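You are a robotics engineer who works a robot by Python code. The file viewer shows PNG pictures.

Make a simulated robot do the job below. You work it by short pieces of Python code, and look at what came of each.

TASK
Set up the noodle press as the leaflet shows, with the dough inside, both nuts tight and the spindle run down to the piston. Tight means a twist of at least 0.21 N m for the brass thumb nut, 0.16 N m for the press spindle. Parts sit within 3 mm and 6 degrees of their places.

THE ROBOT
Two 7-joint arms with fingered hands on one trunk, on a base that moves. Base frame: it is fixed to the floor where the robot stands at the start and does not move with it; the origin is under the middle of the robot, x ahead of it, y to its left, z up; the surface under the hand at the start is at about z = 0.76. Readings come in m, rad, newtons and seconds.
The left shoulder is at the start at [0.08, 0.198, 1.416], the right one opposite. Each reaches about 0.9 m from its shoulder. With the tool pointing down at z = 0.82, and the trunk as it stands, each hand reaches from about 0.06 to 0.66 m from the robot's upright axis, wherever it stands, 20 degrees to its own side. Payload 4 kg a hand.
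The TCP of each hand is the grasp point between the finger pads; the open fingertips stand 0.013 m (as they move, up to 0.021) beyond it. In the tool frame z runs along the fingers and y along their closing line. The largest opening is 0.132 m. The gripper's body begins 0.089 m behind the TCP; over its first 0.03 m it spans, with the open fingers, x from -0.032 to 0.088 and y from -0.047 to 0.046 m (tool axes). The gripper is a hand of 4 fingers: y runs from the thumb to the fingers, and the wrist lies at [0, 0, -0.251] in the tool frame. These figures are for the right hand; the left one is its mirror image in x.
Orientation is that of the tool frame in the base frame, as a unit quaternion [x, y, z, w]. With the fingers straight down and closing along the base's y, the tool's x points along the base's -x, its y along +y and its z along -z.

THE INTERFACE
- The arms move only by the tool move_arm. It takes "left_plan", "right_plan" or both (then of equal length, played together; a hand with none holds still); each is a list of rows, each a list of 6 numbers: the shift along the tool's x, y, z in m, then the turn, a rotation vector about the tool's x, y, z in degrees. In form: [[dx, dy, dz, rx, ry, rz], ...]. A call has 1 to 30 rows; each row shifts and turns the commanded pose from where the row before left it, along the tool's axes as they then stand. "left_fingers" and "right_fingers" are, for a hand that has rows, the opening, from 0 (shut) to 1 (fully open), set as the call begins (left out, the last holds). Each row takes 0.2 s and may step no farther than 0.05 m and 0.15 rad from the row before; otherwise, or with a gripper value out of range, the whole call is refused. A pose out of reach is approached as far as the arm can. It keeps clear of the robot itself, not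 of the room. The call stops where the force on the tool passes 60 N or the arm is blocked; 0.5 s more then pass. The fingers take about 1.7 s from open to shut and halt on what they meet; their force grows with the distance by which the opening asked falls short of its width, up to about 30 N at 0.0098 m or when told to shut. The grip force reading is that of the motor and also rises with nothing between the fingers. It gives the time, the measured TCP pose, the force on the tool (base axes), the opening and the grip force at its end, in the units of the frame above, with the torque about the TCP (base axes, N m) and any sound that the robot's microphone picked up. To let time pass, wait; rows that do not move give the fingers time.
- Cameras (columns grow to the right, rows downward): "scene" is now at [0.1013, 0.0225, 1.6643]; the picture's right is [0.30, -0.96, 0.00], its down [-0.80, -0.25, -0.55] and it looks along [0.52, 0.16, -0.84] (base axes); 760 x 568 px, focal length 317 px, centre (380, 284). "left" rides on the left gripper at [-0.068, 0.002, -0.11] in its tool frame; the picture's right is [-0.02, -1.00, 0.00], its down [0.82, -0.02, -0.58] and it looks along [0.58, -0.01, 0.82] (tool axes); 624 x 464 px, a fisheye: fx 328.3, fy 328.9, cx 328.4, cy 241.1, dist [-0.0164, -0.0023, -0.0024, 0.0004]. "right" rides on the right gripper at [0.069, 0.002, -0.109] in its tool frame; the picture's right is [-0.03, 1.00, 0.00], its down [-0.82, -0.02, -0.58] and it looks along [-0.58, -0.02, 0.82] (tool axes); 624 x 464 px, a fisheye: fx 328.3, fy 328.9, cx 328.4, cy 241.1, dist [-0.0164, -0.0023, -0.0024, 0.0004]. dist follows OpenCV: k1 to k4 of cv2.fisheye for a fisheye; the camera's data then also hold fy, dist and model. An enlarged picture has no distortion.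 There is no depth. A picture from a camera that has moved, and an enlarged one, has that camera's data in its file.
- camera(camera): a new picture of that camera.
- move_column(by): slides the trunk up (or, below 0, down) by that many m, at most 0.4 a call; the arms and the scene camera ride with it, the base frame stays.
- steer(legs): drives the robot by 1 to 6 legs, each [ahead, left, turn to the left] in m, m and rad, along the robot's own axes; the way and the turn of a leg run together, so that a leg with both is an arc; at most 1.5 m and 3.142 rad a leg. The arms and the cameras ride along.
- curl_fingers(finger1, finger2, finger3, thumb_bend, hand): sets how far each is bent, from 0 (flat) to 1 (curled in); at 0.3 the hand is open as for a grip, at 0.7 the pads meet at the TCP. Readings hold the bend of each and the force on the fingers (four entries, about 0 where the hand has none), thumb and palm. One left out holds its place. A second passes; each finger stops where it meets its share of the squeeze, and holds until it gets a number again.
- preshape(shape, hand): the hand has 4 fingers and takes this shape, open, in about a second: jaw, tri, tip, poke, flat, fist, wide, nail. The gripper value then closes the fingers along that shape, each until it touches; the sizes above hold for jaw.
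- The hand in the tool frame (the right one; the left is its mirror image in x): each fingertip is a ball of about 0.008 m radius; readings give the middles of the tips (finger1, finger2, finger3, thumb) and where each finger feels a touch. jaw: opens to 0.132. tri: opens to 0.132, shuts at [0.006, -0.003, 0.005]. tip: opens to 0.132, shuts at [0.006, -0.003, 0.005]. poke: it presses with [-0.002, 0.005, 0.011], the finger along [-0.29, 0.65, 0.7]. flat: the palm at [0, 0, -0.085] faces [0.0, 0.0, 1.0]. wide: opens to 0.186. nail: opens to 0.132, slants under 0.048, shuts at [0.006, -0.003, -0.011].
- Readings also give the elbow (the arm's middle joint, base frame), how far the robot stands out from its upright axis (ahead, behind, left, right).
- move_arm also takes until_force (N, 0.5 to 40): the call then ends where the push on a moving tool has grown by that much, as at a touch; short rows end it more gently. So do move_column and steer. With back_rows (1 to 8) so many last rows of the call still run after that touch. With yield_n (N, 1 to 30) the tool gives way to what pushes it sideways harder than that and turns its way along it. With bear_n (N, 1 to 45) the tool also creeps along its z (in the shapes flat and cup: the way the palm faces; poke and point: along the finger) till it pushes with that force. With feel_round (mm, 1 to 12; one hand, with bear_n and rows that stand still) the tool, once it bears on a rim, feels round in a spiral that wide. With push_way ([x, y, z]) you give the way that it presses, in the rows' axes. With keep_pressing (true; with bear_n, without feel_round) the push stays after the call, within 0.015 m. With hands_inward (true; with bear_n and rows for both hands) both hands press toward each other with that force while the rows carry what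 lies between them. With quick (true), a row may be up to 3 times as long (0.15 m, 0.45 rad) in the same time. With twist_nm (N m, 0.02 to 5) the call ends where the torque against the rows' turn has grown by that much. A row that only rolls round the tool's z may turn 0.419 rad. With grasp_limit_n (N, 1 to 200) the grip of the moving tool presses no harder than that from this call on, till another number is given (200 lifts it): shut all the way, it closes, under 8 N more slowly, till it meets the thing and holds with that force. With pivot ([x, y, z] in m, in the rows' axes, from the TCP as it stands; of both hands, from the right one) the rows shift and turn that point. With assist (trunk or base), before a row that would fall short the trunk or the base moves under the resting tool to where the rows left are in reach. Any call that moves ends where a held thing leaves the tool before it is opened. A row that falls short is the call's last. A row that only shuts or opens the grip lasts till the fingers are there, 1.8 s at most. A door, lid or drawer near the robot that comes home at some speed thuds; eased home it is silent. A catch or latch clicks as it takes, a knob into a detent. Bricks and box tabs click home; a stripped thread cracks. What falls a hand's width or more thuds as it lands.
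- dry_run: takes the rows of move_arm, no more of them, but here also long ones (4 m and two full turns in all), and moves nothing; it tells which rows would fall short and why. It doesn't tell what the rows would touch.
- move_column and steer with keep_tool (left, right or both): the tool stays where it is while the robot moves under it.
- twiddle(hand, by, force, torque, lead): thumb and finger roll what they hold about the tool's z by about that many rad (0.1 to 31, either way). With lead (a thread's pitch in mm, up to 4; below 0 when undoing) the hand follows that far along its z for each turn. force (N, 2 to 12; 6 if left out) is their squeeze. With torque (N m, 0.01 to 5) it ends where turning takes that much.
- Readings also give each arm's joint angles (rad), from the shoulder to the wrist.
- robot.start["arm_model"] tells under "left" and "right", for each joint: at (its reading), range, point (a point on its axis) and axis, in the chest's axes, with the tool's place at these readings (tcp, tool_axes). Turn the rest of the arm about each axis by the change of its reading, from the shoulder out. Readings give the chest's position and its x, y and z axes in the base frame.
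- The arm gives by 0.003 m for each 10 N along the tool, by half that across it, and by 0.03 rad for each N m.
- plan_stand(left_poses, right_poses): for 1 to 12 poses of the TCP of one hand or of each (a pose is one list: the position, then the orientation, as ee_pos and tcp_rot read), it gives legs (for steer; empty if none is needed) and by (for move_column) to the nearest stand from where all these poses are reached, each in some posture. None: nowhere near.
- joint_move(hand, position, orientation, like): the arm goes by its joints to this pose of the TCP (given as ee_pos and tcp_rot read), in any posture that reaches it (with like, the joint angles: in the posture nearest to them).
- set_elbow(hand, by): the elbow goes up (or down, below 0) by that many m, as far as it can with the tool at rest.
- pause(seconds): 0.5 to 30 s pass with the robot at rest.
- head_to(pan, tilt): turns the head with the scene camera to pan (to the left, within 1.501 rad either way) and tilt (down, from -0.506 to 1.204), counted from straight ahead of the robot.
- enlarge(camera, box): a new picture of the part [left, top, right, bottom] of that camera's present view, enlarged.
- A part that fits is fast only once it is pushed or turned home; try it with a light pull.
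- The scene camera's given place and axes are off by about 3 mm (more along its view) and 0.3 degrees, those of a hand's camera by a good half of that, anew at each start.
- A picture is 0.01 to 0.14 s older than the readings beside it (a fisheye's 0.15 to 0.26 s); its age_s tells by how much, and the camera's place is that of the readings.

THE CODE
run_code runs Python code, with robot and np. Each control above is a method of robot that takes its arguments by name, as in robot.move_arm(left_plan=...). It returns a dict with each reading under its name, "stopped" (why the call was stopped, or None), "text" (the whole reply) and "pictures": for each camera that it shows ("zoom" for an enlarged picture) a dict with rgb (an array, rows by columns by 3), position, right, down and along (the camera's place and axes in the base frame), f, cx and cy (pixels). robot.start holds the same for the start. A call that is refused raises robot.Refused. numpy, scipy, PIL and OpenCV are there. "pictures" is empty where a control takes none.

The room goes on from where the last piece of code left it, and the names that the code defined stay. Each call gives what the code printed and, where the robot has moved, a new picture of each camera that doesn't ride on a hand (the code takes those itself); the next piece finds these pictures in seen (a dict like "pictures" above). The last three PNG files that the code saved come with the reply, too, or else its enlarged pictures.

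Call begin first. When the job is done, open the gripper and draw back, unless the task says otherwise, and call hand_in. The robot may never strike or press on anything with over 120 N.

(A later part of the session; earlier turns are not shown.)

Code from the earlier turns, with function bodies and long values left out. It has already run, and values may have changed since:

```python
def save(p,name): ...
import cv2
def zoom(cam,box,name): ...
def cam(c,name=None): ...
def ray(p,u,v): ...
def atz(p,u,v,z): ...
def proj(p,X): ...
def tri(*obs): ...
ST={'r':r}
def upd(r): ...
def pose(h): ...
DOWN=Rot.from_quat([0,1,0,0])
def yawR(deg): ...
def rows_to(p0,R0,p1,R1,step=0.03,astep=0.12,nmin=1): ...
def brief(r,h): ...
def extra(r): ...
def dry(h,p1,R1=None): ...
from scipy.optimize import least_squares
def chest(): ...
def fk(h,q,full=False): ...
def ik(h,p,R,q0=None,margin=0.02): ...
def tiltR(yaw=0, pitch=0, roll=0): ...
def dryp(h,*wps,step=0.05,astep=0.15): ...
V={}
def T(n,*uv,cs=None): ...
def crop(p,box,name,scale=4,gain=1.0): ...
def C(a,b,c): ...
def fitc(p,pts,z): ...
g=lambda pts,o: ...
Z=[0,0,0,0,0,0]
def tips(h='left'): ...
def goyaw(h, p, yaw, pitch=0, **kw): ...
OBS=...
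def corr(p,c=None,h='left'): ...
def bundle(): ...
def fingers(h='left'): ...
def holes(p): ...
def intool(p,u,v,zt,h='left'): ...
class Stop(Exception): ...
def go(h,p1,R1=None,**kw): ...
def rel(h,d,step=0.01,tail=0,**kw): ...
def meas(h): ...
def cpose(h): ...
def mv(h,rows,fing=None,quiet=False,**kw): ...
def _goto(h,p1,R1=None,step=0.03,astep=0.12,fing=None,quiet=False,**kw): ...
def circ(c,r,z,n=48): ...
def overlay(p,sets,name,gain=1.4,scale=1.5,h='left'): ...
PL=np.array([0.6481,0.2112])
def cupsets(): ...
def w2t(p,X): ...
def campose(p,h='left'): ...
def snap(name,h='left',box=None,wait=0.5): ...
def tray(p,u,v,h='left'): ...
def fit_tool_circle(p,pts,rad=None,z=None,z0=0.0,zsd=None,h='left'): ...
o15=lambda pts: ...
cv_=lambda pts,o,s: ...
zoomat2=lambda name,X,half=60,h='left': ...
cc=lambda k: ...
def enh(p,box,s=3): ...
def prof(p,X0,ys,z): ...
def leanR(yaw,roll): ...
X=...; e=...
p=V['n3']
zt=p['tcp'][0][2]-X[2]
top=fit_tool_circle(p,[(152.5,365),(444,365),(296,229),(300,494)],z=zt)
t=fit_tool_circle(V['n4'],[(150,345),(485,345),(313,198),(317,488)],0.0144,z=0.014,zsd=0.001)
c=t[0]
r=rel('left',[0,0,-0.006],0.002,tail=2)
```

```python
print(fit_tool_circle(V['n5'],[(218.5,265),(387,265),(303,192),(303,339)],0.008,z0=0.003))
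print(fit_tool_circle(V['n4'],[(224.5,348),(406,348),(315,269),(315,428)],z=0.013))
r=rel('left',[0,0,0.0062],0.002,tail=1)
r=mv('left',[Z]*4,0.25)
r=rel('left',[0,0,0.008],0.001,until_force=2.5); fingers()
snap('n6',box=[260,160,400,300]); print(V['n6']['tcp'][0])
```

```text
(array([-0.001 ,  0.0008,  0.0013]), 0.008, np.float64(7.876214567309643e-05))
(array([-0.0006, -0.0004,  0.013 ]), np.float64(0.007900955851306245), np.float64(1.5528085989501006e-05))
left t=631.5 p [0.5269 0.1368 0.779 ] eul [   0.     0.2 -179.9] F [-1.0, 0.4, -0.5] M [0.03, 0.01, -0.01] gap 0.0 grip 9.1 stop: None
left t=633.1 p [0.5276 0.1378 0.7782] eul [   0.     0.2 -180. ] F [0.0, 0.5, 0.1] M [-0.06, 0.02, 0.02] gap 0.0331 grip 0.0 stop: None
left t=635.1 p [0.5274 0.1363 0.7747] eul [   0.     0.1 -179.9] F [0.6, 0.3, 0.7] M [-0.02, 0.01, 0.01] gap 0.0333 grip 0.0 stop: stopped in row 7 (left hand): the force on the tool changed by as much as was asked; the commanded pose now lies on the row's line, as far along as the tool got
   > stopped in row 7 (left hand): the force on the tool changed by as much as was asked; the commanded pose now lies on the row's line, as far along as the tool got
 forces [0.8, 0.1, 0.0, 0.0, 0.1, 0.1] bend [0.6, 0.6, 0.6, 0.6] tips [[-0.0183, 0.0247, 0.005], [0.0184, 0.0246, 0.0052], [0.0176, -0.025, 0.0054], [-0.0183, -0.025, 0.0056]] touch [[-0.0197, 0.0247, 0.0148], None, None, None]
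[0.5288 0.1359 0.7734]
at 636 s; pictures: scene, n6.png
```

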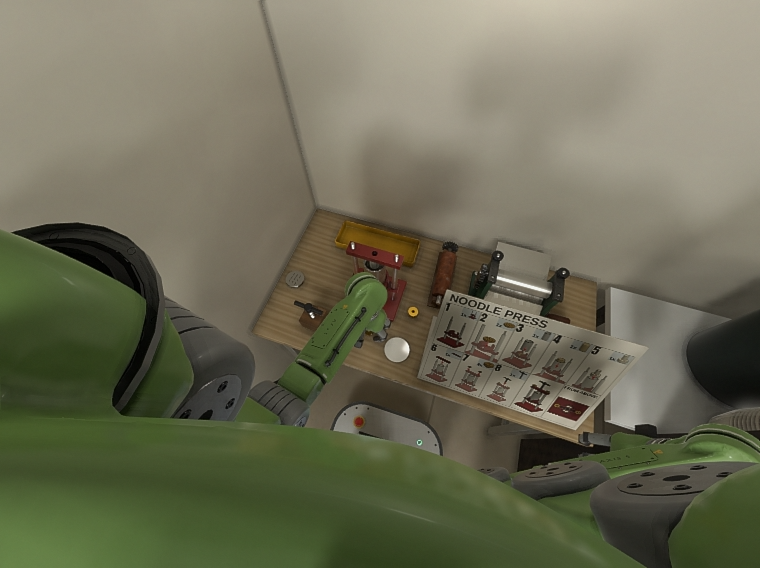

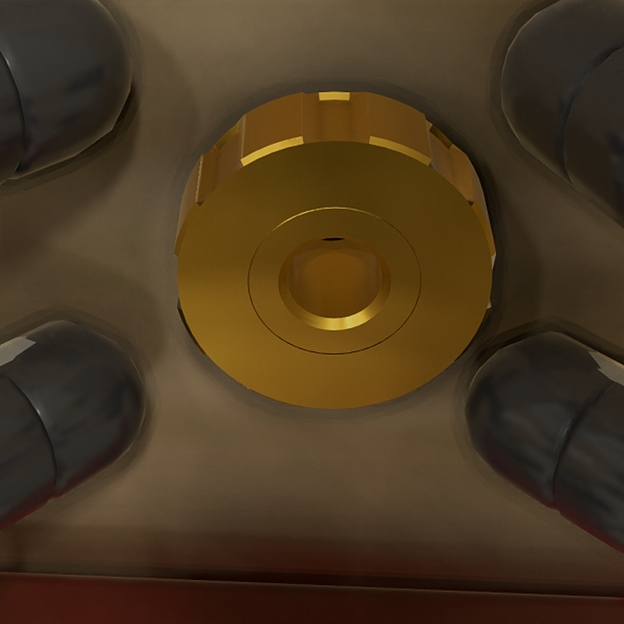

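```python
RING=0.0079
t=fit_tool_circle(V['n6'],[(248,281),(421,281),(334,207),(334,353.5)],RING,z0=0.0); print(t); c=t[0]
r=rel('left',[c[0],c[1],-0.0015],0.001,tail=2)
r=mv('left',[Z]*8,0.0,grasp_limit_n=4); fingers()
r=mv('left',[Z]*4,0.0,grasp_limit_n=7); fingers()
snap('a',box=[260,160,400,300])
r=rel('left',[0,0,-0.006],0.002,tail=2); fingers()
r=mv('left',[[0,0,-0.012,0,0,0],Z,[0,0,0.012,0,0,0],Z,[0.006,0,0,0,0,0],[-0.006,0,0,0,0,0],Z,Z]); fingers()
snap('n7',box=[260,160,400,300])
```

```text
(array([-0.0018, -0.0021, -0.0025]), 0.0079, np.float64(1.446147880356484e-05))
left t=636.9 p [0.5265 0.1388 0.7755] eul [   0.     0.2 -180. ] F [0.1, 0.0, 0.8] M [-0.04, -0.01, -0.02] gap 0.0333 grip 0.1 stop: None
left t=639.7 p [0.5266 0.1388 0.7753] eul [   0.     0.2 -180. ] F [-0.9, 0.6, 0.0] M [0.01, -0.01, 0.0] gap 0.0002 grip 3.9 stop: None
 forces [4.7, 4.2, 5.1, 0.0, 4.0, 0.0] bend [0.71, 0.7, 0.7, 0.7] tips [[-0.0183, 0.0061, 0.0056], [0.0174, 0.0069, 0.0064], [0.0178, -0.007, 0.0053], [-0.0188, -0.0051, 0.0043]] touch [[-0.013, 0.0042, 0.0047], [0.0142, 0.0038, 0.0058], [0.0133, -0.0053, 0.0057], [-0.0134, -0.0034, 0.005]]
left t=641.0 p [0.5266 0.1388 0.7754] eul [   0.     0.2 -180. ] F [0.3, -0.1, 0.1] M [0.02, 0.05, -0.04] gap 0.0002 grip 5.9 stop: None
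 forces [7.7, 7.1, 6.7, 0.1, 5.8, 0.1] bend [0.72, 0.72, 0.72, 0.7] tips [[-0.0181, 0.0039, 0.0053], [0.0179, 0.0032, 0.0046], [0.0179, -0.0038, 0.0051], [-0.019, -0.0036, 0.0048]] touch [[-0.0157, 0.0006, 0.0053], [0.0138, 0.0002, 0.0051], [0.0141, -0.0024, 0.0047], [-0.0154, -0.0006, 0.0049]]
left t=642.7 p [0.5249 0.139  0.7822] eul [   0.     0.2 -180. ] F [-0.5, 0.2, 0.1] M [0.0, 0.01, -0.02] gap 0.0002 grip 6.7 stop: None
 forces [6.9, 6.9, 6.0, 0.1, 5.6, 0.0] bend [0.72, 0.72, 0.72, 0.7] tips [[-0.0174, 0.0028, 0.0036], [0.0179, 0.0032, 0.0046], [0.0179, -0.0038, 0.0051], [-0.0191, -0.0023, 0.0057]] touch [[-0.014, 0.0004, 0.004], [0.0138, 0.001, 0.0051], [0.0135, -0.0017, 0.005], [-0.0152, -0.0006, 0.0051]]
left t=644.4 p [0.526  0.14   0.7821] eul [   0.     0.2 -180. ] F [0.3, -0.1, -0.8] M [-0.02, 0.02, -0.02] gap 0.0002 grip 7.2 stop: None
 forces [7.0, 6.9, 6.0, 0.1, 5.6, 0.0] bend [0.72, 0.72, 0.72, 0.7] tips [[-0.0174, 0.0028, 0.0036], [0.0179, 0.0032, 0.0046], [0.0179, -0.0038, 0.0051], [-0.0191, -0.0023, 0.0057]] touch [[-0.0137, 0.0014, 0.0047], [0.014, 0.0011, 0.0052], [0.0143, -0.002, 0.0051], [-0.0156, -0.0013, 0.0053]]
at 645 s; pictures: scene, a.png, n7.png
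```

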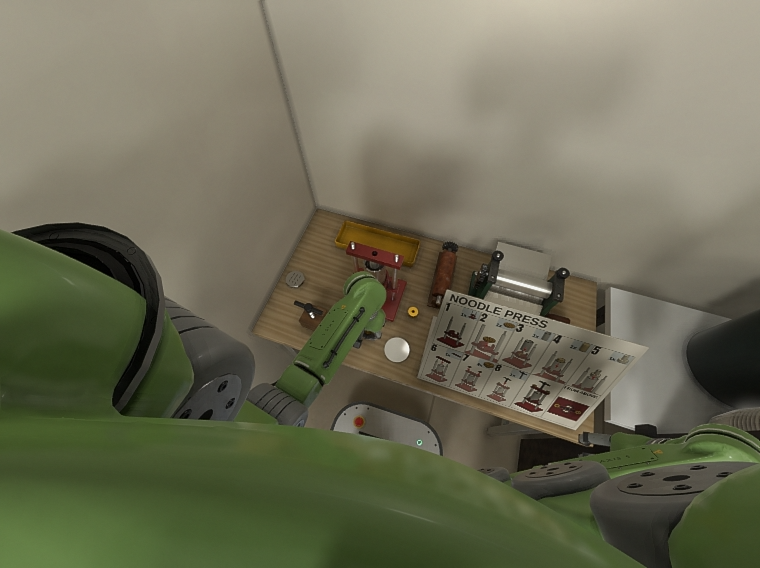

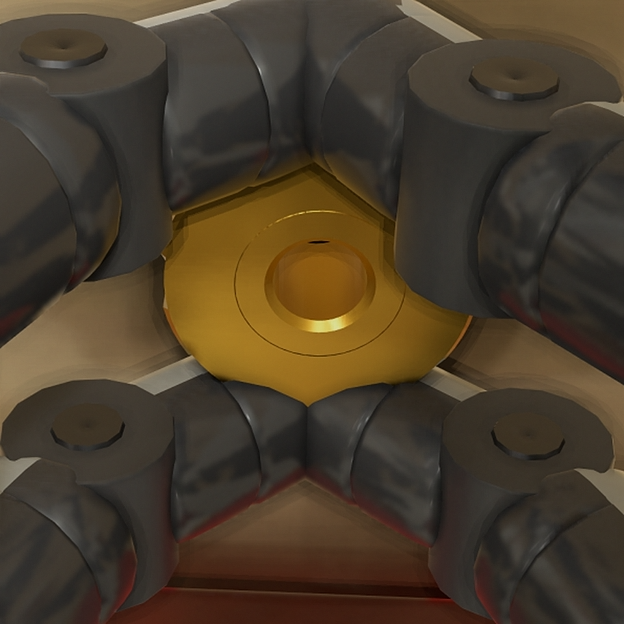

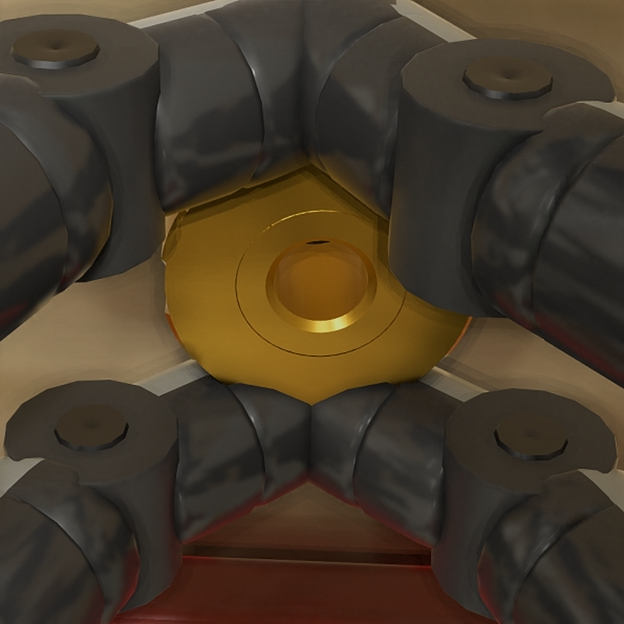

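```python
t=fit_tool_circle(V['n7'],[(235.5,284),(320,210.5),(321,356),(406,290)],RING,z0=0.0); print(t); NT=t[0]
W=[([0.526,0.14,0.95],tiltR(-180)),([0.56,0.18,1.04],tiltR(-90)),([0.60,0.2112,1.05],tiltR(0)),([0.625,0.2112,1.05],tiltR(10)),([*PL,1.05],tiltR(10)),([*PL,1.01],tiltR(10))]
assert dryp('left',*W)
r=go('left',*W[0],step=0.012); r=go('left',*W[1],step=0.012,astep=0.1); r=go('left',*W[2],step=0.01,astep=0.1); r=go('left',*W[3],step=0.005); ST['yawleft']=10
fingers(); print(r['left_joint angles'],[l for l in r['text'].split('\n') if 'allow' in l])
snap('n8',box=[230,110,430,310]); print(V['n8']['tcp'][0])
```

```text
(array([-0.001 , -0.0009, -0.0017]), 0.0079, np.float64(1.2502200307101807e-05))
30 every row is in reach
left t=648.4 p [0.5248 0.14   0.9492] eul [   0.     0.2 -180. ] F [-1.3, -0.4, -0.9] M [0.02, 0.0, 0.01] gap 0.0002 grip 6.9 stop: None
left t=652.0 p [0.5614 0.1803 1.0404] eul [ -0.1   0.1 -90.2] F [-0.3, -0.1, 0.3] M [-0.01, 0.01, -0.02] gap 0.0002 grip 7.2 stop: None
left t=656.1 p [0.5994 0.2121 1.0486] eul [ 0.2  0.2 -0.2] F [0.2, 1.2, 0.2] M [-0.01, -0.04, -0.01] gap 0.0002 grip 6.9 stop: None
left t=657.8 p [0.6235 0.2102 1.0506] eul [ 0.2  0.1 10.1] F [-0.4, 0.1, -1.1] M [0.0, 0.01, 0.01] gap 0.0002 grip 6.7 stop: None
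 forces [6.5, 6.5, 5.8, 0.1, 5.7, 0.0] bend [0.72, 0.72, 0.72, 0.7] tips [[-0.0174, 0.0028, 0.0036], [0.0179, 0.0032, 0.0046], [0.0179, -0.0038, 0.0051], [-0.0191, -0.0023, 0.0057]] touch [[-0.0139, 0.0014, 0.0044], [0.014, 0.0011, 0.005], [0.0146, -0.002, 0.0049], [-0.0149, -0.001, 0.0048]]
[0.037, -0.489, 1.548, 0.901, 1.033, -2.566, 2.747] ["left joints allow a turn about the tool's z of: [5.934, -0.349]"]
[0.6251 0.2104 1.0504]
at 658 s; pictures: scene, n8.png
```

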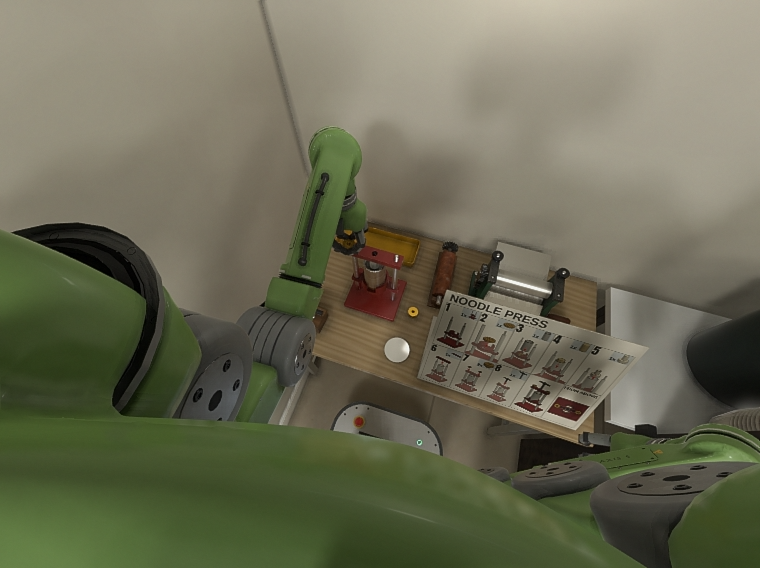

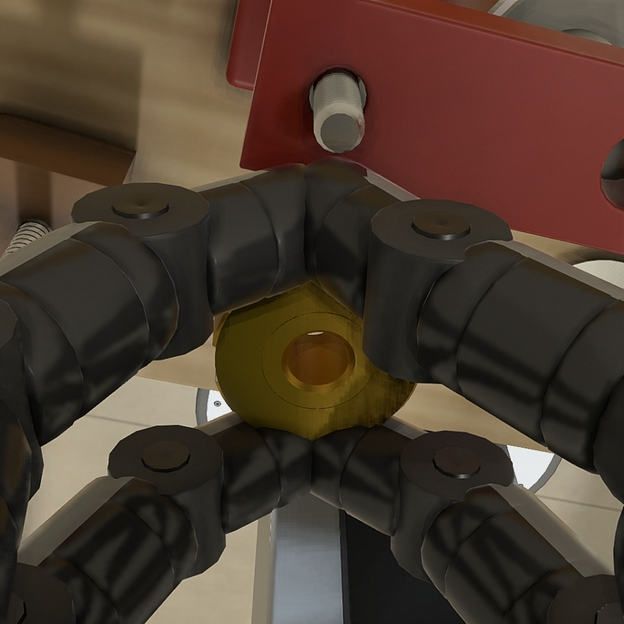

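```python
snap('n9',box=[230,20,600,330])
st=intool(V['n8'],339.5,131,0.0306); print('stud',st, 'world',V['n8']['tcp'][0]+V['n8']['tcp'][1].apply(st))
print('hole in bar',intool(V['n8'],338,96,0.0484))
print(fit_tool_circle(V['n8'],[(262,360),(318,313),(320,409)],RING,z0=0.0))
```

```text
stud [-0.0229 -0.004   0.0306] world [0.6483 0.2106 1.0198]
hole in bar [-0.0229 -0.0043  0.0484]
(array([-0.0008, -0.001 , -0.0015]), 0.0079, np.float64(1.0408340855860843e-17))
at 659 s; pictures: scene, n9.png
```

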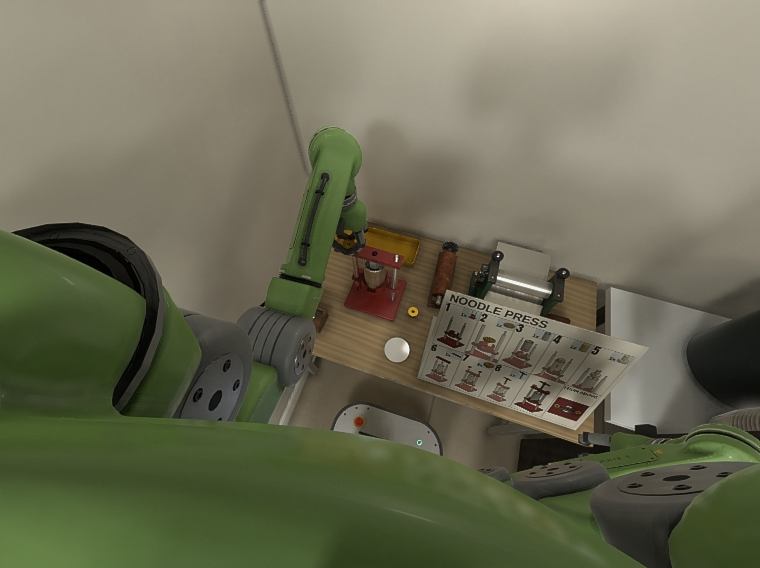

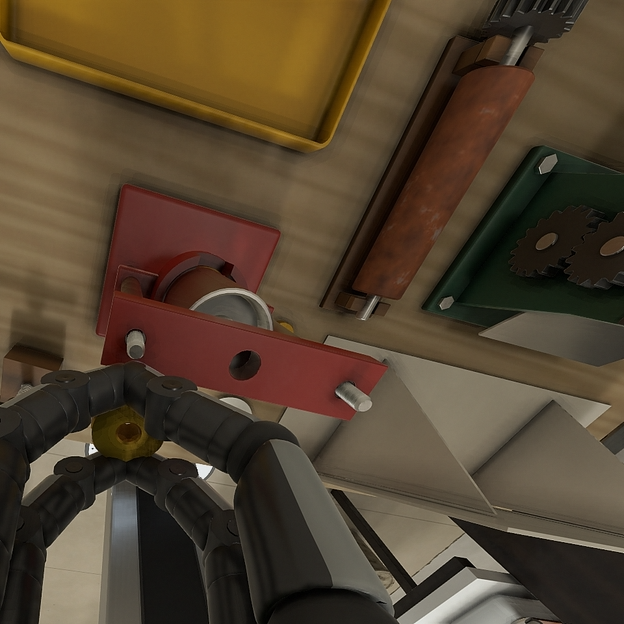

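```python
snap('n10',box=[260,60,460,260])
NT=np.array([-0.0009,-0.00095,-0.0016])
r=rel('left',[st[0]-NT[0],st[1]-NT[1],0.0],0.003,until_force=3); assert not r['stopped']
r=rel('left',[0,0,0.011],0.002,until_force=2); assert not r['stopped']
snap('n11',box=[260,60,460,260]); print(V['n11']['tcp'][0])
```

```text
left t=661.4 p [0.6461 0.2117 1.0496] eul [ 0.2  0.1 10.1] F [0.6, -0.8, -1.3] M [0.01, -0.01, 0.01] gap 0.0002 grip 7.6 stop: None
left t=663.0 p [0.6466 0.2111 1.0364] eul [ 0.2  0.1 10.1] F [-0.3, 0.3, 0.2] M [0.03, 0.02, 0.04] gap 0.0002 grip 6.8 stop: None
[0.6464 0.2101 1.0379]
at 664 s; pictures: scene, n10.png, n11.png
```

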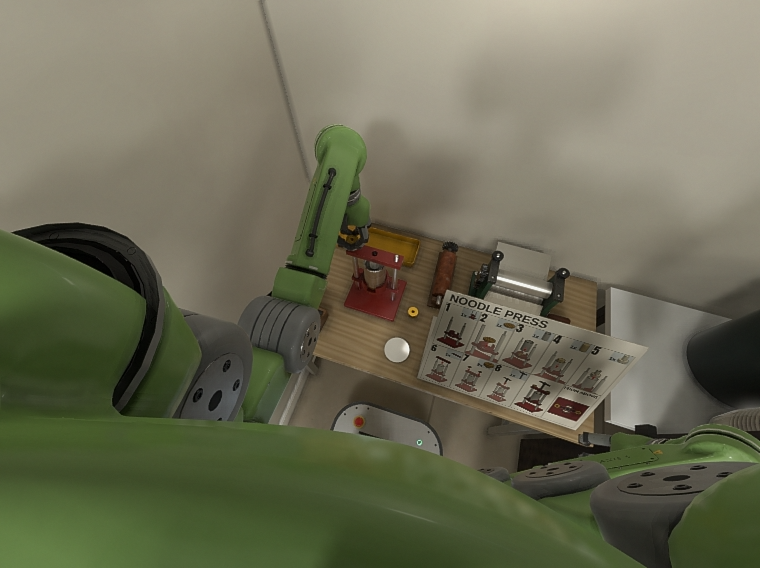

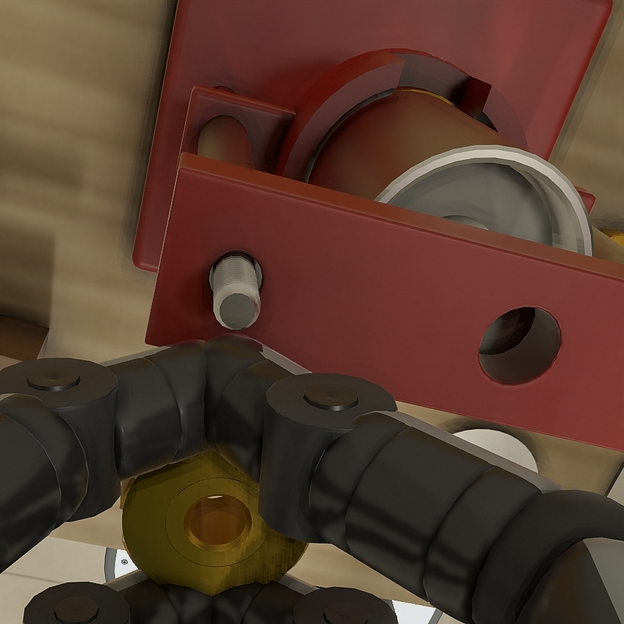

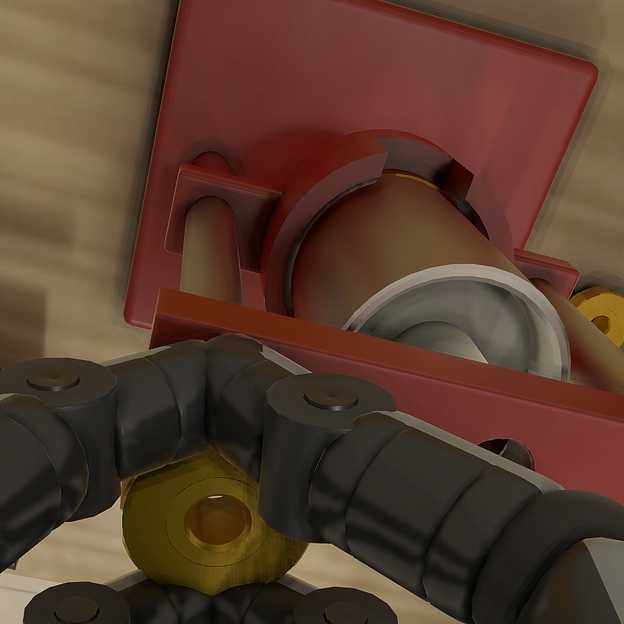

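```python
def shift_fit(pA,pB,pairs,zA):
    X=[intool(pA,ua,va,zA-z) for (ua,va),(ub,vb),z in pairs]
    rays=[tray(pB,ub,vb) for _,(ub,vb),z in pairs]
    def f(t): 
        res=[]
        for x,(o,d) in zip(X,rays):
            w=x-t-o; res+=list((w-d*(w@d))/np.linalg.norm(w)*1000)
        return res
    s=least_squares(f,np.zeros(3),x_scale=0.001); return s.x,np.abs(s.fun).max()
t,e=shift_fit(V['n10'],V['n11'],[((181,168),(157,314),1.002),((183,153),(161,289),0.986),((192,87),(180,165),0.858),((401,62),(387,152),0.882),((490,84),(474,174),0.882)],1.0504)
s10=intool(V['n10'],237,307.5,0.0306)
print(t,e,s10,'stud now',s10-t,'nut',NT)
```

```text
[-0.0207 -0.0036  0.0141] 3.136315357596477 [-0.0233 -0.004   0.0306] stud now [-0.0025 -0.0003  0.0165] nut [-0.0009 -0.0009 -0.0016]
at 664 s; pictures: none, as the robot has not moved
```

```python
r=rel('left',[-0.0013,0.0007,0.0],0.001,tail=2)
r=rel('left',[0,0,0.012],0.0007,until_force=2.5)
r=mv('left',[Z]*10,bear_n=3); fingers()
snap('n12',box=[260,160,400,300]); print(V['n12']['tcp'][0])
```

```text
left t=664.5 p [0.6477 0.2121 1.0367] eul [ 0.1  0.1 10.1] F [-0.2, 0.8, -0.2] M [-0.01, 0.0, -0.01] gap 0.0002 grip 7.2 stop: None
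left t=668.5 p [0.6484 0.2121 1.0265] eul [ 0.1 -0.  10.1] F [1.9, -1.1, -0.8] M [0.0, 0.0, -0.02] gap 0.0002 grip 7.4 stop: None
left t=670.7 p [0.6473 0.213  1.0227] eul [ 0.1 -0.  10.1] F [1.0, -0.2, 2.1] M [0.0, 0.0, -0.02] gap 0.0002 grip 6.4 stop: None
 forces [7.7, 6.9, 7.2, 0.0, 6.5, 0.1] bend [0.72, 0.72, 0.72, 0.7] tips [[-0.0174, 0.0028, 0.0036], [0.0182, 0.0017, 0.0039], [0.0179, -0.0038, 0.0051], [-0.0191, -0.0031, 0.0047]] touch [[-0.0139, 0.0009, 0.0032], [0.0143, 0.0011, 0.004], [0.0149, -0.0023, 0.0046], [-0.0153, -0.0012, 0.005]]
[0.6475 0.2138 1.022 ]
at 671 s; pictures: scene, n12.png
```

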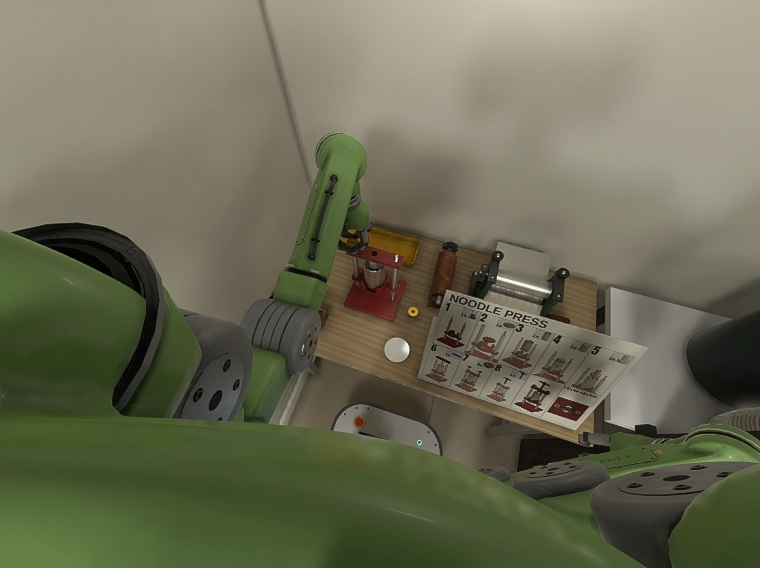

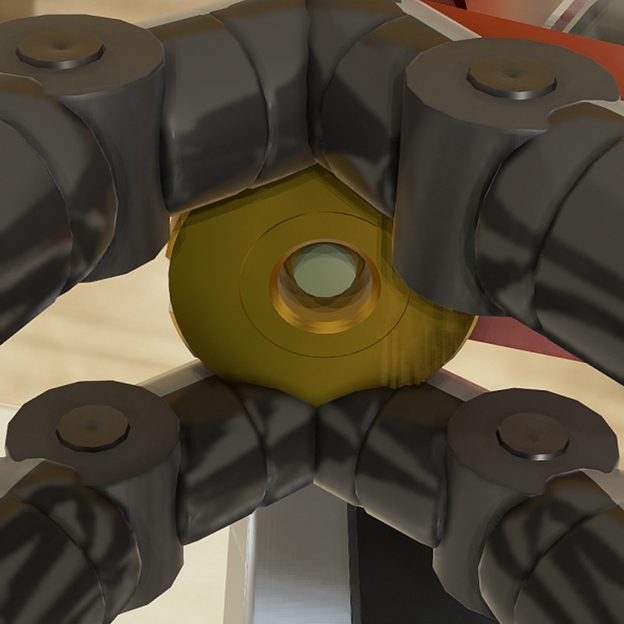

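```python
def ringfit(p,pts): return fit_tool_circle(p,pts,RING,z0=0.0)[0]
c=ringfit(V['n12'],[(239,286),(325,211),(325,357.5)]); print(c)
def turn(deg,per=8.0,piv=None,dz=0.0,h='left',**kw):
    n=int(np.ceil(abs(deg)/per)); out=None
    if piv is not None: kw['pivot']=[float(piv[0]),float(piv[1]),0.0]
    while n>0:
        m=min(n,30); step=deg/int(np.ceil(abs(deg)/per))
        out=mv(h,[[0,0,dz*step/deg,0,0,step]]*m,**kw); n-=m
        if out['stopped'] or 'out of reach' in out['text']: break
    return out
r=turn(120,piv=c,bear_n=3,twist_nm=0.15); fingers()
snap('a',box=[260,160,400,300]); print(V['a']['tcp'][0])
```

```text
[-0.0015 -0.0013 -0.0027]
left t=674.7 p [0.6507 0.2111 1.0207] eul [  -0.2   -0.  -110.4] F [-1.5, -5.6, 0.9] M [-0.13, -0.04, 0.04] gap 0.0002 grip 6.6 stop: None
 forces [13.2, 11.3, 13.6, 0.0, 8.9, 0.1] bend [0.71, 0.73, 0.7, 0.7] tips [[-0.0184, 0.006, 0.0058], [0.0181, 0.0002, 0.0036], [0.0171, -0.0081, 0.0061], [-0.0212, 0.0005, 0.0025]] touch [[-0.0141, 0.0037, 0.0057], [0.0147, -0.0015, 0.0037], [0.0146, -0.005, 0.0054], [-0.0164, 0.0, 0.0015]]
[0.6506 0.2117 1.0215]
at 675 s; pictures: scene, a.png
```

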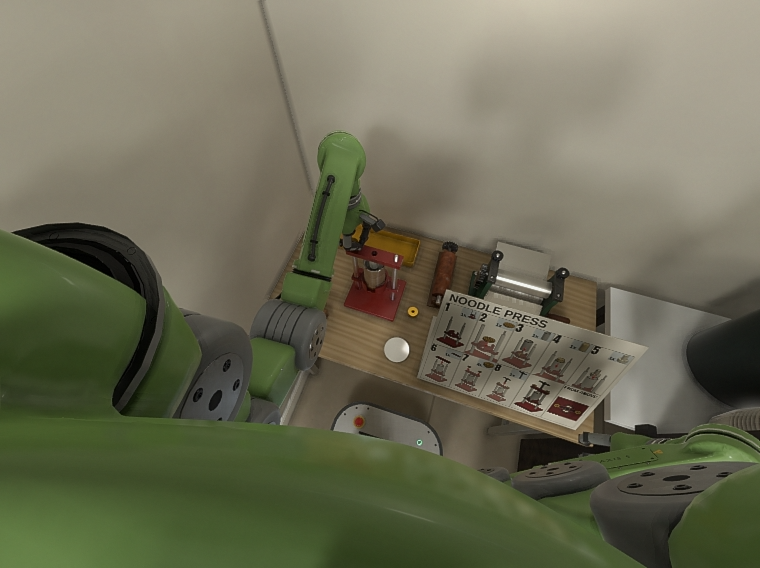

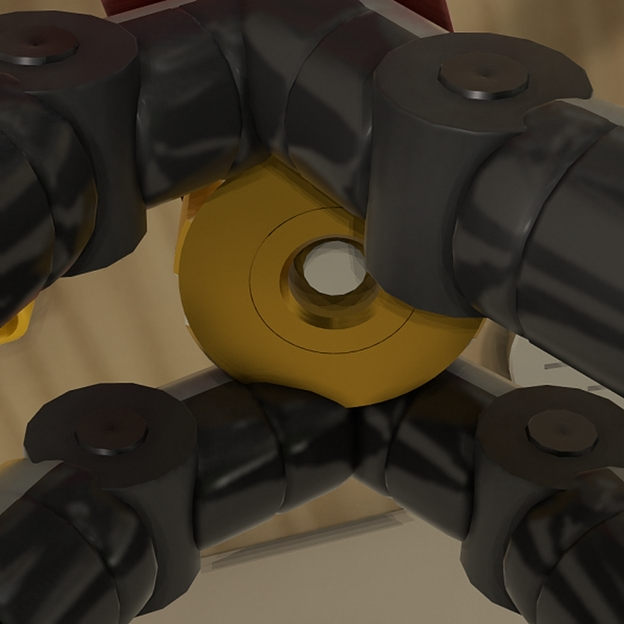

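```python
r=mv('left',[Z]*4,0.25)
snap('a',box=[260,160,400,300])
r=turn(-120,per=20)
snap('n13',box=[260,160,400,300]); print(V['n13']['tcp'][0])
```

```text
left t=677.1 p [0.651  0.2119 1.0207] eul [  -0.2   -0.1 -110.4] F [-0.4, -0.4, 0.2] M [0.02, -0.03, 0.05] gap 0.0334 grip 0.1 stop: None
left t=679.3 p [0.6512 0.2133 1.021 ] eul [ 0.1  0.1 10.4] F [-0.4, 0.2, 1.1] M [0.03, -0.01, -0.01] gap 0.0331 grip 0.1 stop: None
[0.6514 0.213  1.021 ]
at 680 s; pictures: scene, a.png, n13.png
```

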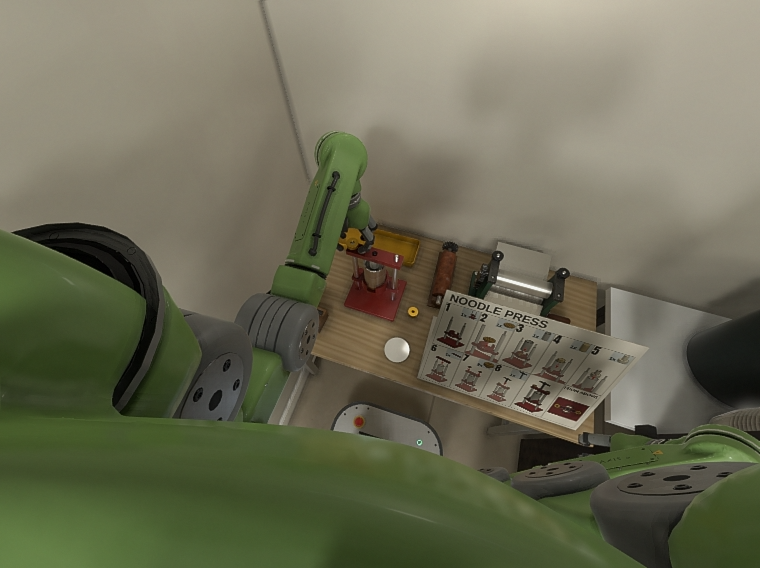

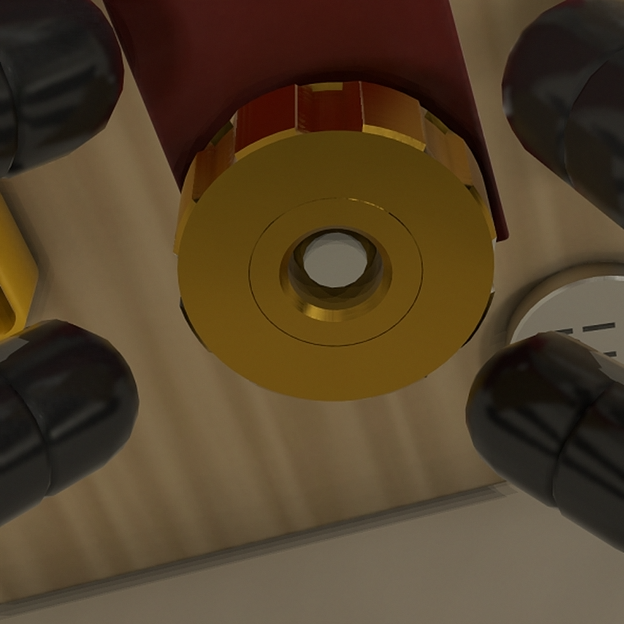

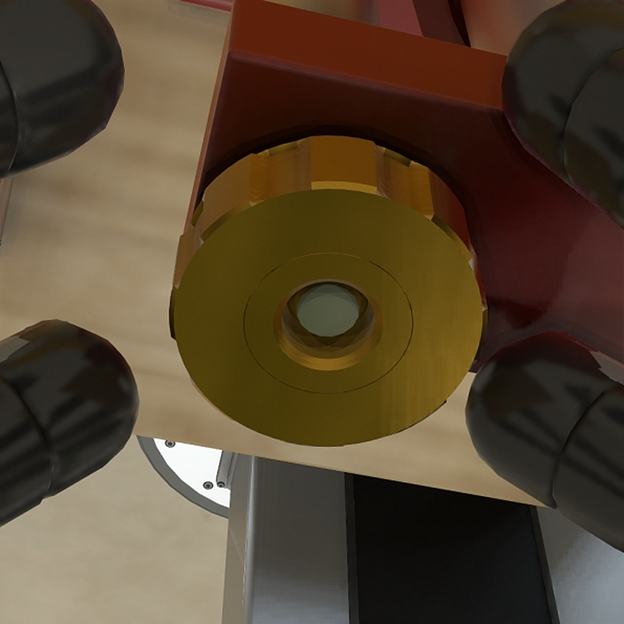

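```python
from scipy.optimize import minimize
from scipy.ndimage import map_coordinates, gaussian_filter
def tproj(p,X,h='left'):
    P,R=p['tcp']; return proj(corr(p,h=h),P+R.apply(X))
def nutfit(p,z0=-0.002,span=0.006):
    g=np.asarray(p['rgb']).astype(float).mean(2); lg=np.log(g+5)
    dark=np.clip(cv2.medianBlur((lg*40).astype('uint8'),7).astype(float)/40-lg,0,0.25)
    q=corr(p);P,R=p['tcp']
    def score(c,im):
        uv=proj(q,P+R.apply(circ(c,RING,c[2],90))); return map_coordinates(im,[uv[:,1],uv[:,0]],order=1).mean()
    d3=gaussian_filter(dark,2.5); d1=gaussian_filter(dark,1.0)
    cand=[(score((x,y,z0),d3),x,y) for x in np.arange(-span,span,0.0004) for y in np.arange(-span,span,0.0004)]
    cand.sort(reverse=True); best=None
    for s,x,y in cand[:6]:
        c=np.array([x,y,z0])*1000
        for im in (d3,d1):
            o=minimize(lambda c:-score(c/1000,im),c,method='Nelder-Mead',options=dict(xatol=0.01,fatol=1e-5,initial_simplex=c+np.array([[0,0,0],[.3,0,0],[0,.3,0],[-.6,0,-1]]))); c=o.x
        if best is None or o.fun<best[0]: best=(o.fun,c/1000)
    return best[1],-best[0]
print(nutfit(V['a']),ringfit(V['a'],[(249,271),(423,271),(336,197),(336,346)]))
print(nutfit(V['n13']),ringfit(V['n13'],[(244,323),(413,323),(328,253),(328,393)]))
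```

```text
(array([-0.0027, -0.0021, -0.0025]), np.float64(0.11683630220474321)) [-0.0031 -0.0022 -0.0031]
(array([ 0.003 , -0.0016, -0.0023]), np.float64(0.09003427981304288)) [ 0.0031 -0.0017 -0.0022]
at 680 s; pictures: none, as the robot has not moved
```

```python
def centre(ztop=0.0005,tol=0.0005,name='nc'):
    for i in range(4):
        p=snap(name,box=[260,160,400,300],wait=0.5); c,s=nutfit(p)
        d=np.array([c[0],c[1],c[2]-ztop])
        print('  nut in tool',c*1000,'score %.3f'%s,'top z %.4f'%(p['tcp'][0][2]-c[2]))
        assert s>0.04
        if np.linalg.norm(d[:2])<tol and abs(d[2])<0.0009: return c
        if i<3: rel('left',d,0.002,tail=1,quiet=True)
    return c
c=centre()
r=mv('left',[Z]*8,0.0,grasp_limit_n=4); fingers()
r=turn(160,per=10,bear_n=2,twist_nm=0.12); fingers()
snap('a',box=[260,160,400,300])
if not r['stopped']:
    r=turn(160,per=10,bear_n=2,twist_nm=0.12); fingers()
snap('b',box=[260,160,400,300]); print(r['left_joint angles'])
```

```text
nut in tool [ 3.0177 -1.6601 -2.2258] score 0.092 top z 1.0233
  nut in tool [0.2777 0.904  0.2534] score 0.091 top z 1.0222
  nut in tool [ 0.0672 -0.5218  0.809 ] score 0.092 top z 1.0238
  nut in tool [0.0809 0.2605 0.1389] score 0.094 top z 1.0239
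left t=686.6 p [0.6489 0.2121 1.0229] eul [ 0.1  0.1 10.1] F [-0.4, 0.4, 0.3] M [0.0, 0.02, 0.0] gap 0.0024 grip 4.0 stop: None
 forces [2.8, 4.1, 4.3, 0.1, 3.4, 0.0] bend [0.7, 0.68, 0.69, 0.69] tips [[-0.0185, 0.008, 0.0055], [0.0182, 0.0105, 0.006], [0.0178, -0.0101, 0.0046], [-0.0189, -0.0089, 0.0039]] touch [[-0.0128, 0.0051, 0.005], [0.0133, 0.0051, 0.0062], [0.0139, -0.0062, 0.0051], [-0.0136, -0.0064, 0.0052]]
left t=690.3 p [0.6477 0.21   1.0227] eul [  -0.1    0.  -150.1] F [-2.4, -2.5, 2.3] M [-0.03, 0.01, 0.02] gap 0.0023 grip 4.1 stop: None
 forces [4.4, 4.5, 4.6, 0.1, 5.0, 0.0] bend [0.7, 0.69, 0.69, 0.7] tips [[-0.0185, 0.008, 0.0055], [0.0186, 0.0098, 0.0044], [0.0178, -0.0101, 0.0046], [-0.0184, -0.0073, 0.0039]] touch [[-0.0138, 0.004, 0.0047], [0.0148, 0.0056, 0.0053], [0.0138, -0.0061, 0.0059], [-0.0145, -0.0062, 0.0036]]
left t=694.4 p [0.6493 0.2117 1.0204] eul [ 0.2  0.2 50.3] F [-0.7, 0.9, 1.9] M [0.0, 0.04, 0.02] gap 0.0024 grip 4.4 stop: None
 forces [5.0, 5.2, 4.8, 0.1, 4.2, 0.0] bend [0.7, 0.69, 0.69, 0.7] tips [[-0.0185, 0.008, 0.0055], [0.0186, 0.0098, 0.0044], [0.0178, -0.0101, 0.0046], [-0.0193, -0.0056, 0.0044]] touch [[-0.0142, 0.0048, 0.0052], [0.0141, 0.0059, 0.0044], [0.015, -0.0061, 0.0058], [-0.0139, -0.0052, 0.0045]]
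[0.037, -0.155, 0.955, 1.262, 1.314, -2.883, -2.555]
at 695 s; pictures: scene, nc.png, a.png, b.png
```

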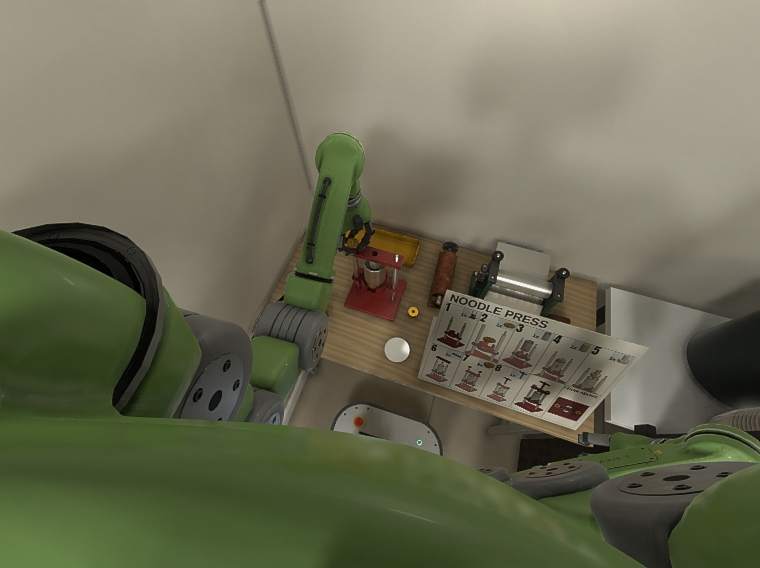

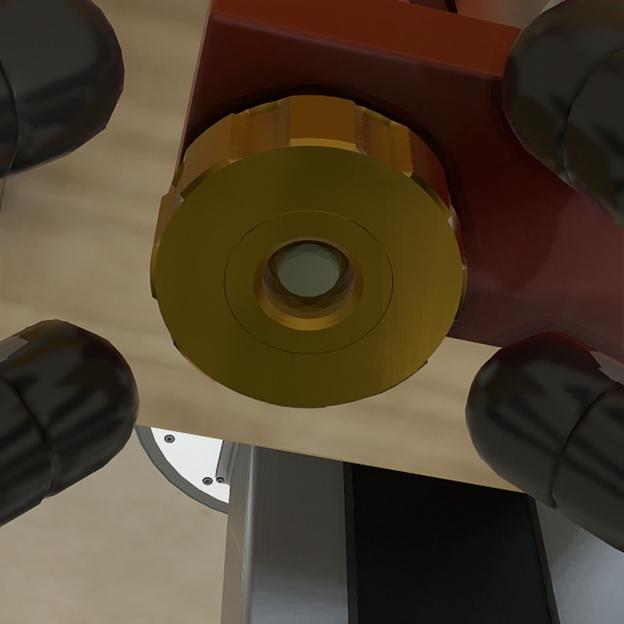

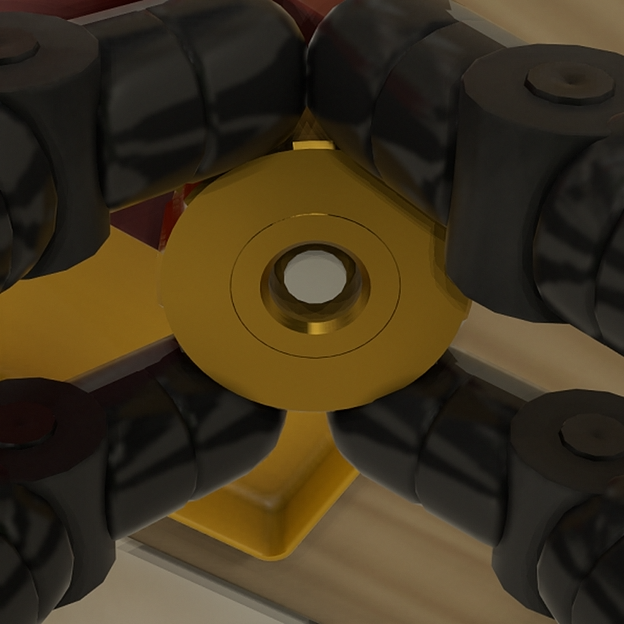

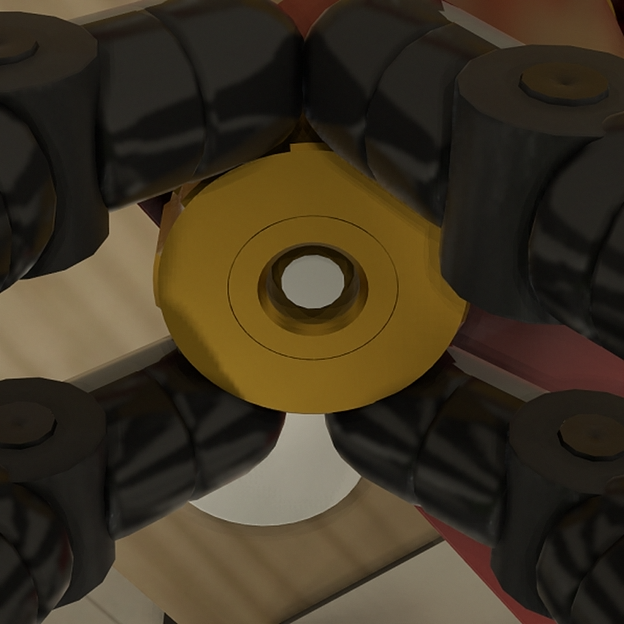

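```python
def back_to(yaw0=10):
    # unwind anticlockwise (seen from above) to yaw0 by pure roll
    R=meas('left')[1]; y=np.degrees((R*DOWN.inv()).as_euler('xyz')[2])
    d=(yaw0-y)%360
    if d>345: return
    return turn(-d,per=20,quiet=True)
def stroke(total=310,lim=4,guard=0.12,yaw0=10):
    r=mv('left',[Z]*4,0.25,quiet=True)
    r=back_to(yaw0)
    c=centre()
    r=mv('left',[Z]*8,0.0,grasp_limit_n=lim,quiet=True)
    r=turn(total,per=11,bear_n=2,twist_nm=guard); print('  ',r['left_joint angles'])
    return r
for i in range(2):
    r=stroke()
    if r['stopped'] or 'out of reach' in r['text']: break
snap('b',box=[260,160,400,300]); fingers()
```

```text
nut in tool [-0.5598 -0.5013 -1.0707] score 0.093 top z 1.0224
  nut in tool [0.3322 0.0145 0.3095] score 0.093 top z 1.0218
left t=710.6 p [0.6489 0.2112 1.0201] eul [ 0.1  0.1 59.6] F [-4.2, -0.3, 2.5] M [-0.04, 0.03, 0.03] gap 0.0034 grip 4.0 stop: None
   [0.038, -0.148, 0.941, 1.274, 1.318, -2.883, -2.391]
  nut in tool [ 0.9799  0.5394 -1.3818] score 0.088 top z 1.0211
  nut in tool [-0.6092 -0.2524 -0.0163] score 0.091 top z 1.0198
  nut in tool [0.3547 0.2196 0.4288] score 0.088 top z 1.0221
left t=729.1 p [0.6487 0.2116 1.0189] eul [ 0.1  0.2 59.3] F [-2.8, -1.4, 1.3] M [0.0, 0.01, -0.02] gap 0.0021 grip 4.2 stop: None
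   [0.038, -0.143, 0.932, 1.272, 1.318, -2.883, -2.395]
 forces [4.8, 6.6, 6.5, 0.0, 3.6, 0.0] bend [0.7, 0.69, 0.69, 0.7] tips [[-0.0187, 0.0077, 0.0047], [0.0184, 0.01, 0.0046], [0.0183, -0.0089, 0.0061], [-0.0194, -0.0063, 0.0036]] touch [[-0.0133, 0.0035, 0.0045], [0.0146, 0.0078, 0.0048], [0.0138, -0.0048, 0.0062], [-0.0129, -0.0064, 0.0034]]
at 730 s; pictures: scene, nc.png, b.png
```

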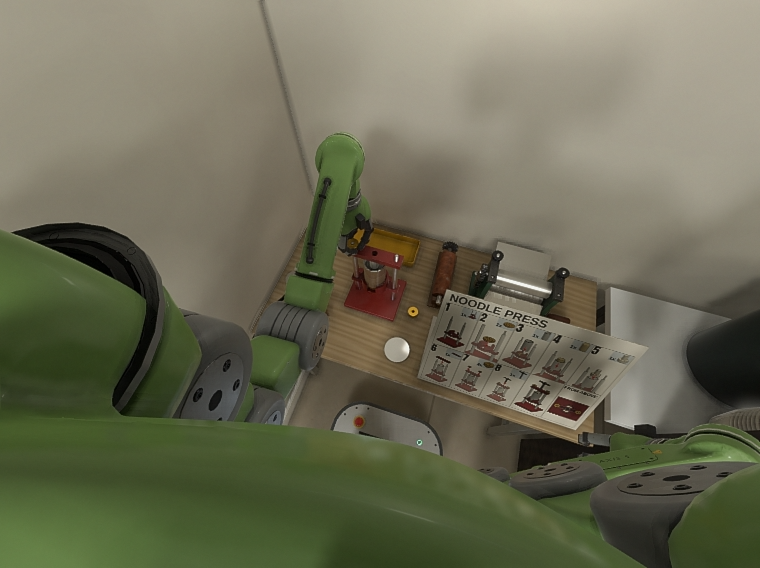

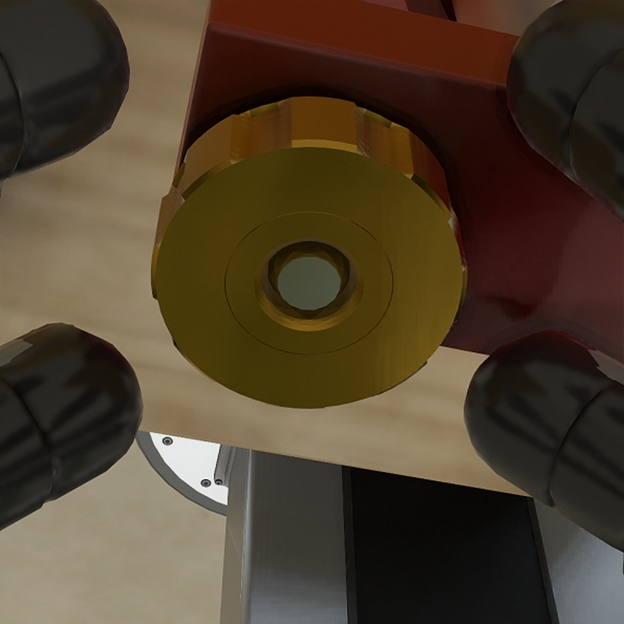

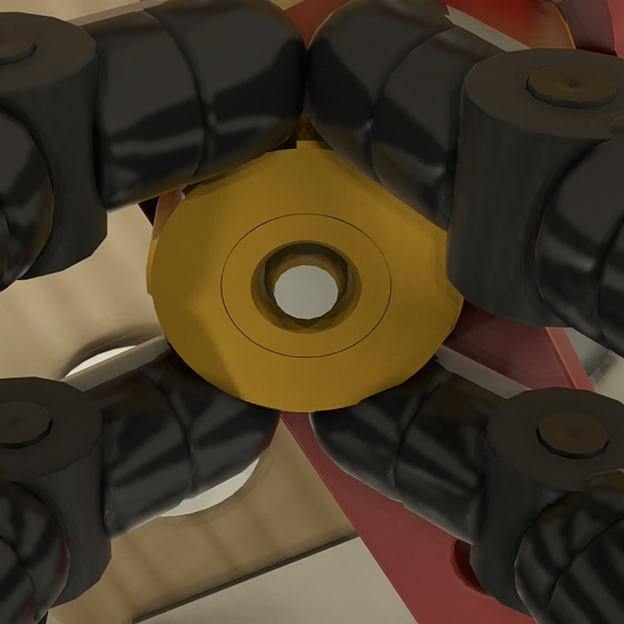

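```python
for i in range(3):
    r=stroke()
    if r['stopped'] or 'out of reach' in r['text']: break
r=upd(robot.pause(seconds=1)); brief(r,'left')
snap('b',box=[260,160,400,300]); fingers()
```

```text
nut in tool [ 0.8411  0.4138 -1.0319] score 0.087 top z 1.0204
  nut in tool [-0.1896 -0.2398  0.4005] score 0.091 top z 1.0201
left t=745.7 p [0.6477 0.212  1.0183] eul [ 0.3  0.1 60. ] F [-1.8, 0.3, 1.5] M [-0.02, -0.01, 0.01] gap 0.0021 grip 2.8 stop: None
   [0.035, -0.148, 0.932, 1.276, 1.312, -2.88, -2.386]
  nut in tool [-0.9558 -0.6821 -0.1392] score 0.086 top z 1.0201
  nut in tool [0.3185 0.5135 0.8047] score 0.083 top z 1.0186
  nut in tool [0.2462 0.1118 0.3145] score 0.090 top z 1.0196
left t=760.4 p [0.6486 0.2103 1.0161] eul [  -0.2   -0.3 -152.3] F [0.9, -1.7, -0.2] M [-0.03, 0.01, 0.05] gap 0.0007 grip 3.8 stop: stopped in row 17 (left hand): the torque grew by the amount asked; the commanded pose is now the measured one
   > stopped in row 17 (left hand): the torque grew by the amount asked; the commanded pose is now the measured one
   [0.035, -0.232, 1.105, 1.124, 1.121, -2.669, -0.002]
left t=761.4 p [0.6486 0.2103 1.0161] eul [  -0.2   -0.2 -152.3] F [-0.5, -0.7, 1.2] M [-0.02, 0.01, 0.04] gap 0.0007 grip 4.0 stop: None
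 forces [5.1, 4.3, 4.9, 0.1, 4.0, 0.1] bend [0.7, 0.71, 0.7, 0.71] tips [[-0.0184, 0.0063, 0.0056], [0.0184, 0.0062, 0.0021], [0.0179, -0.0081, 0.0043], [-0.0183, -0.0027, 0.0034]] touch [[-0.0134, 0.0042, 0.0046], [0.0135, 0.0035, 0.0026], [0.0141, -0.0043, 0.0048], [-0.0141, -0.0009, 0.0031]]
at 762 s; pictures: scene, nc.png, b.png
```

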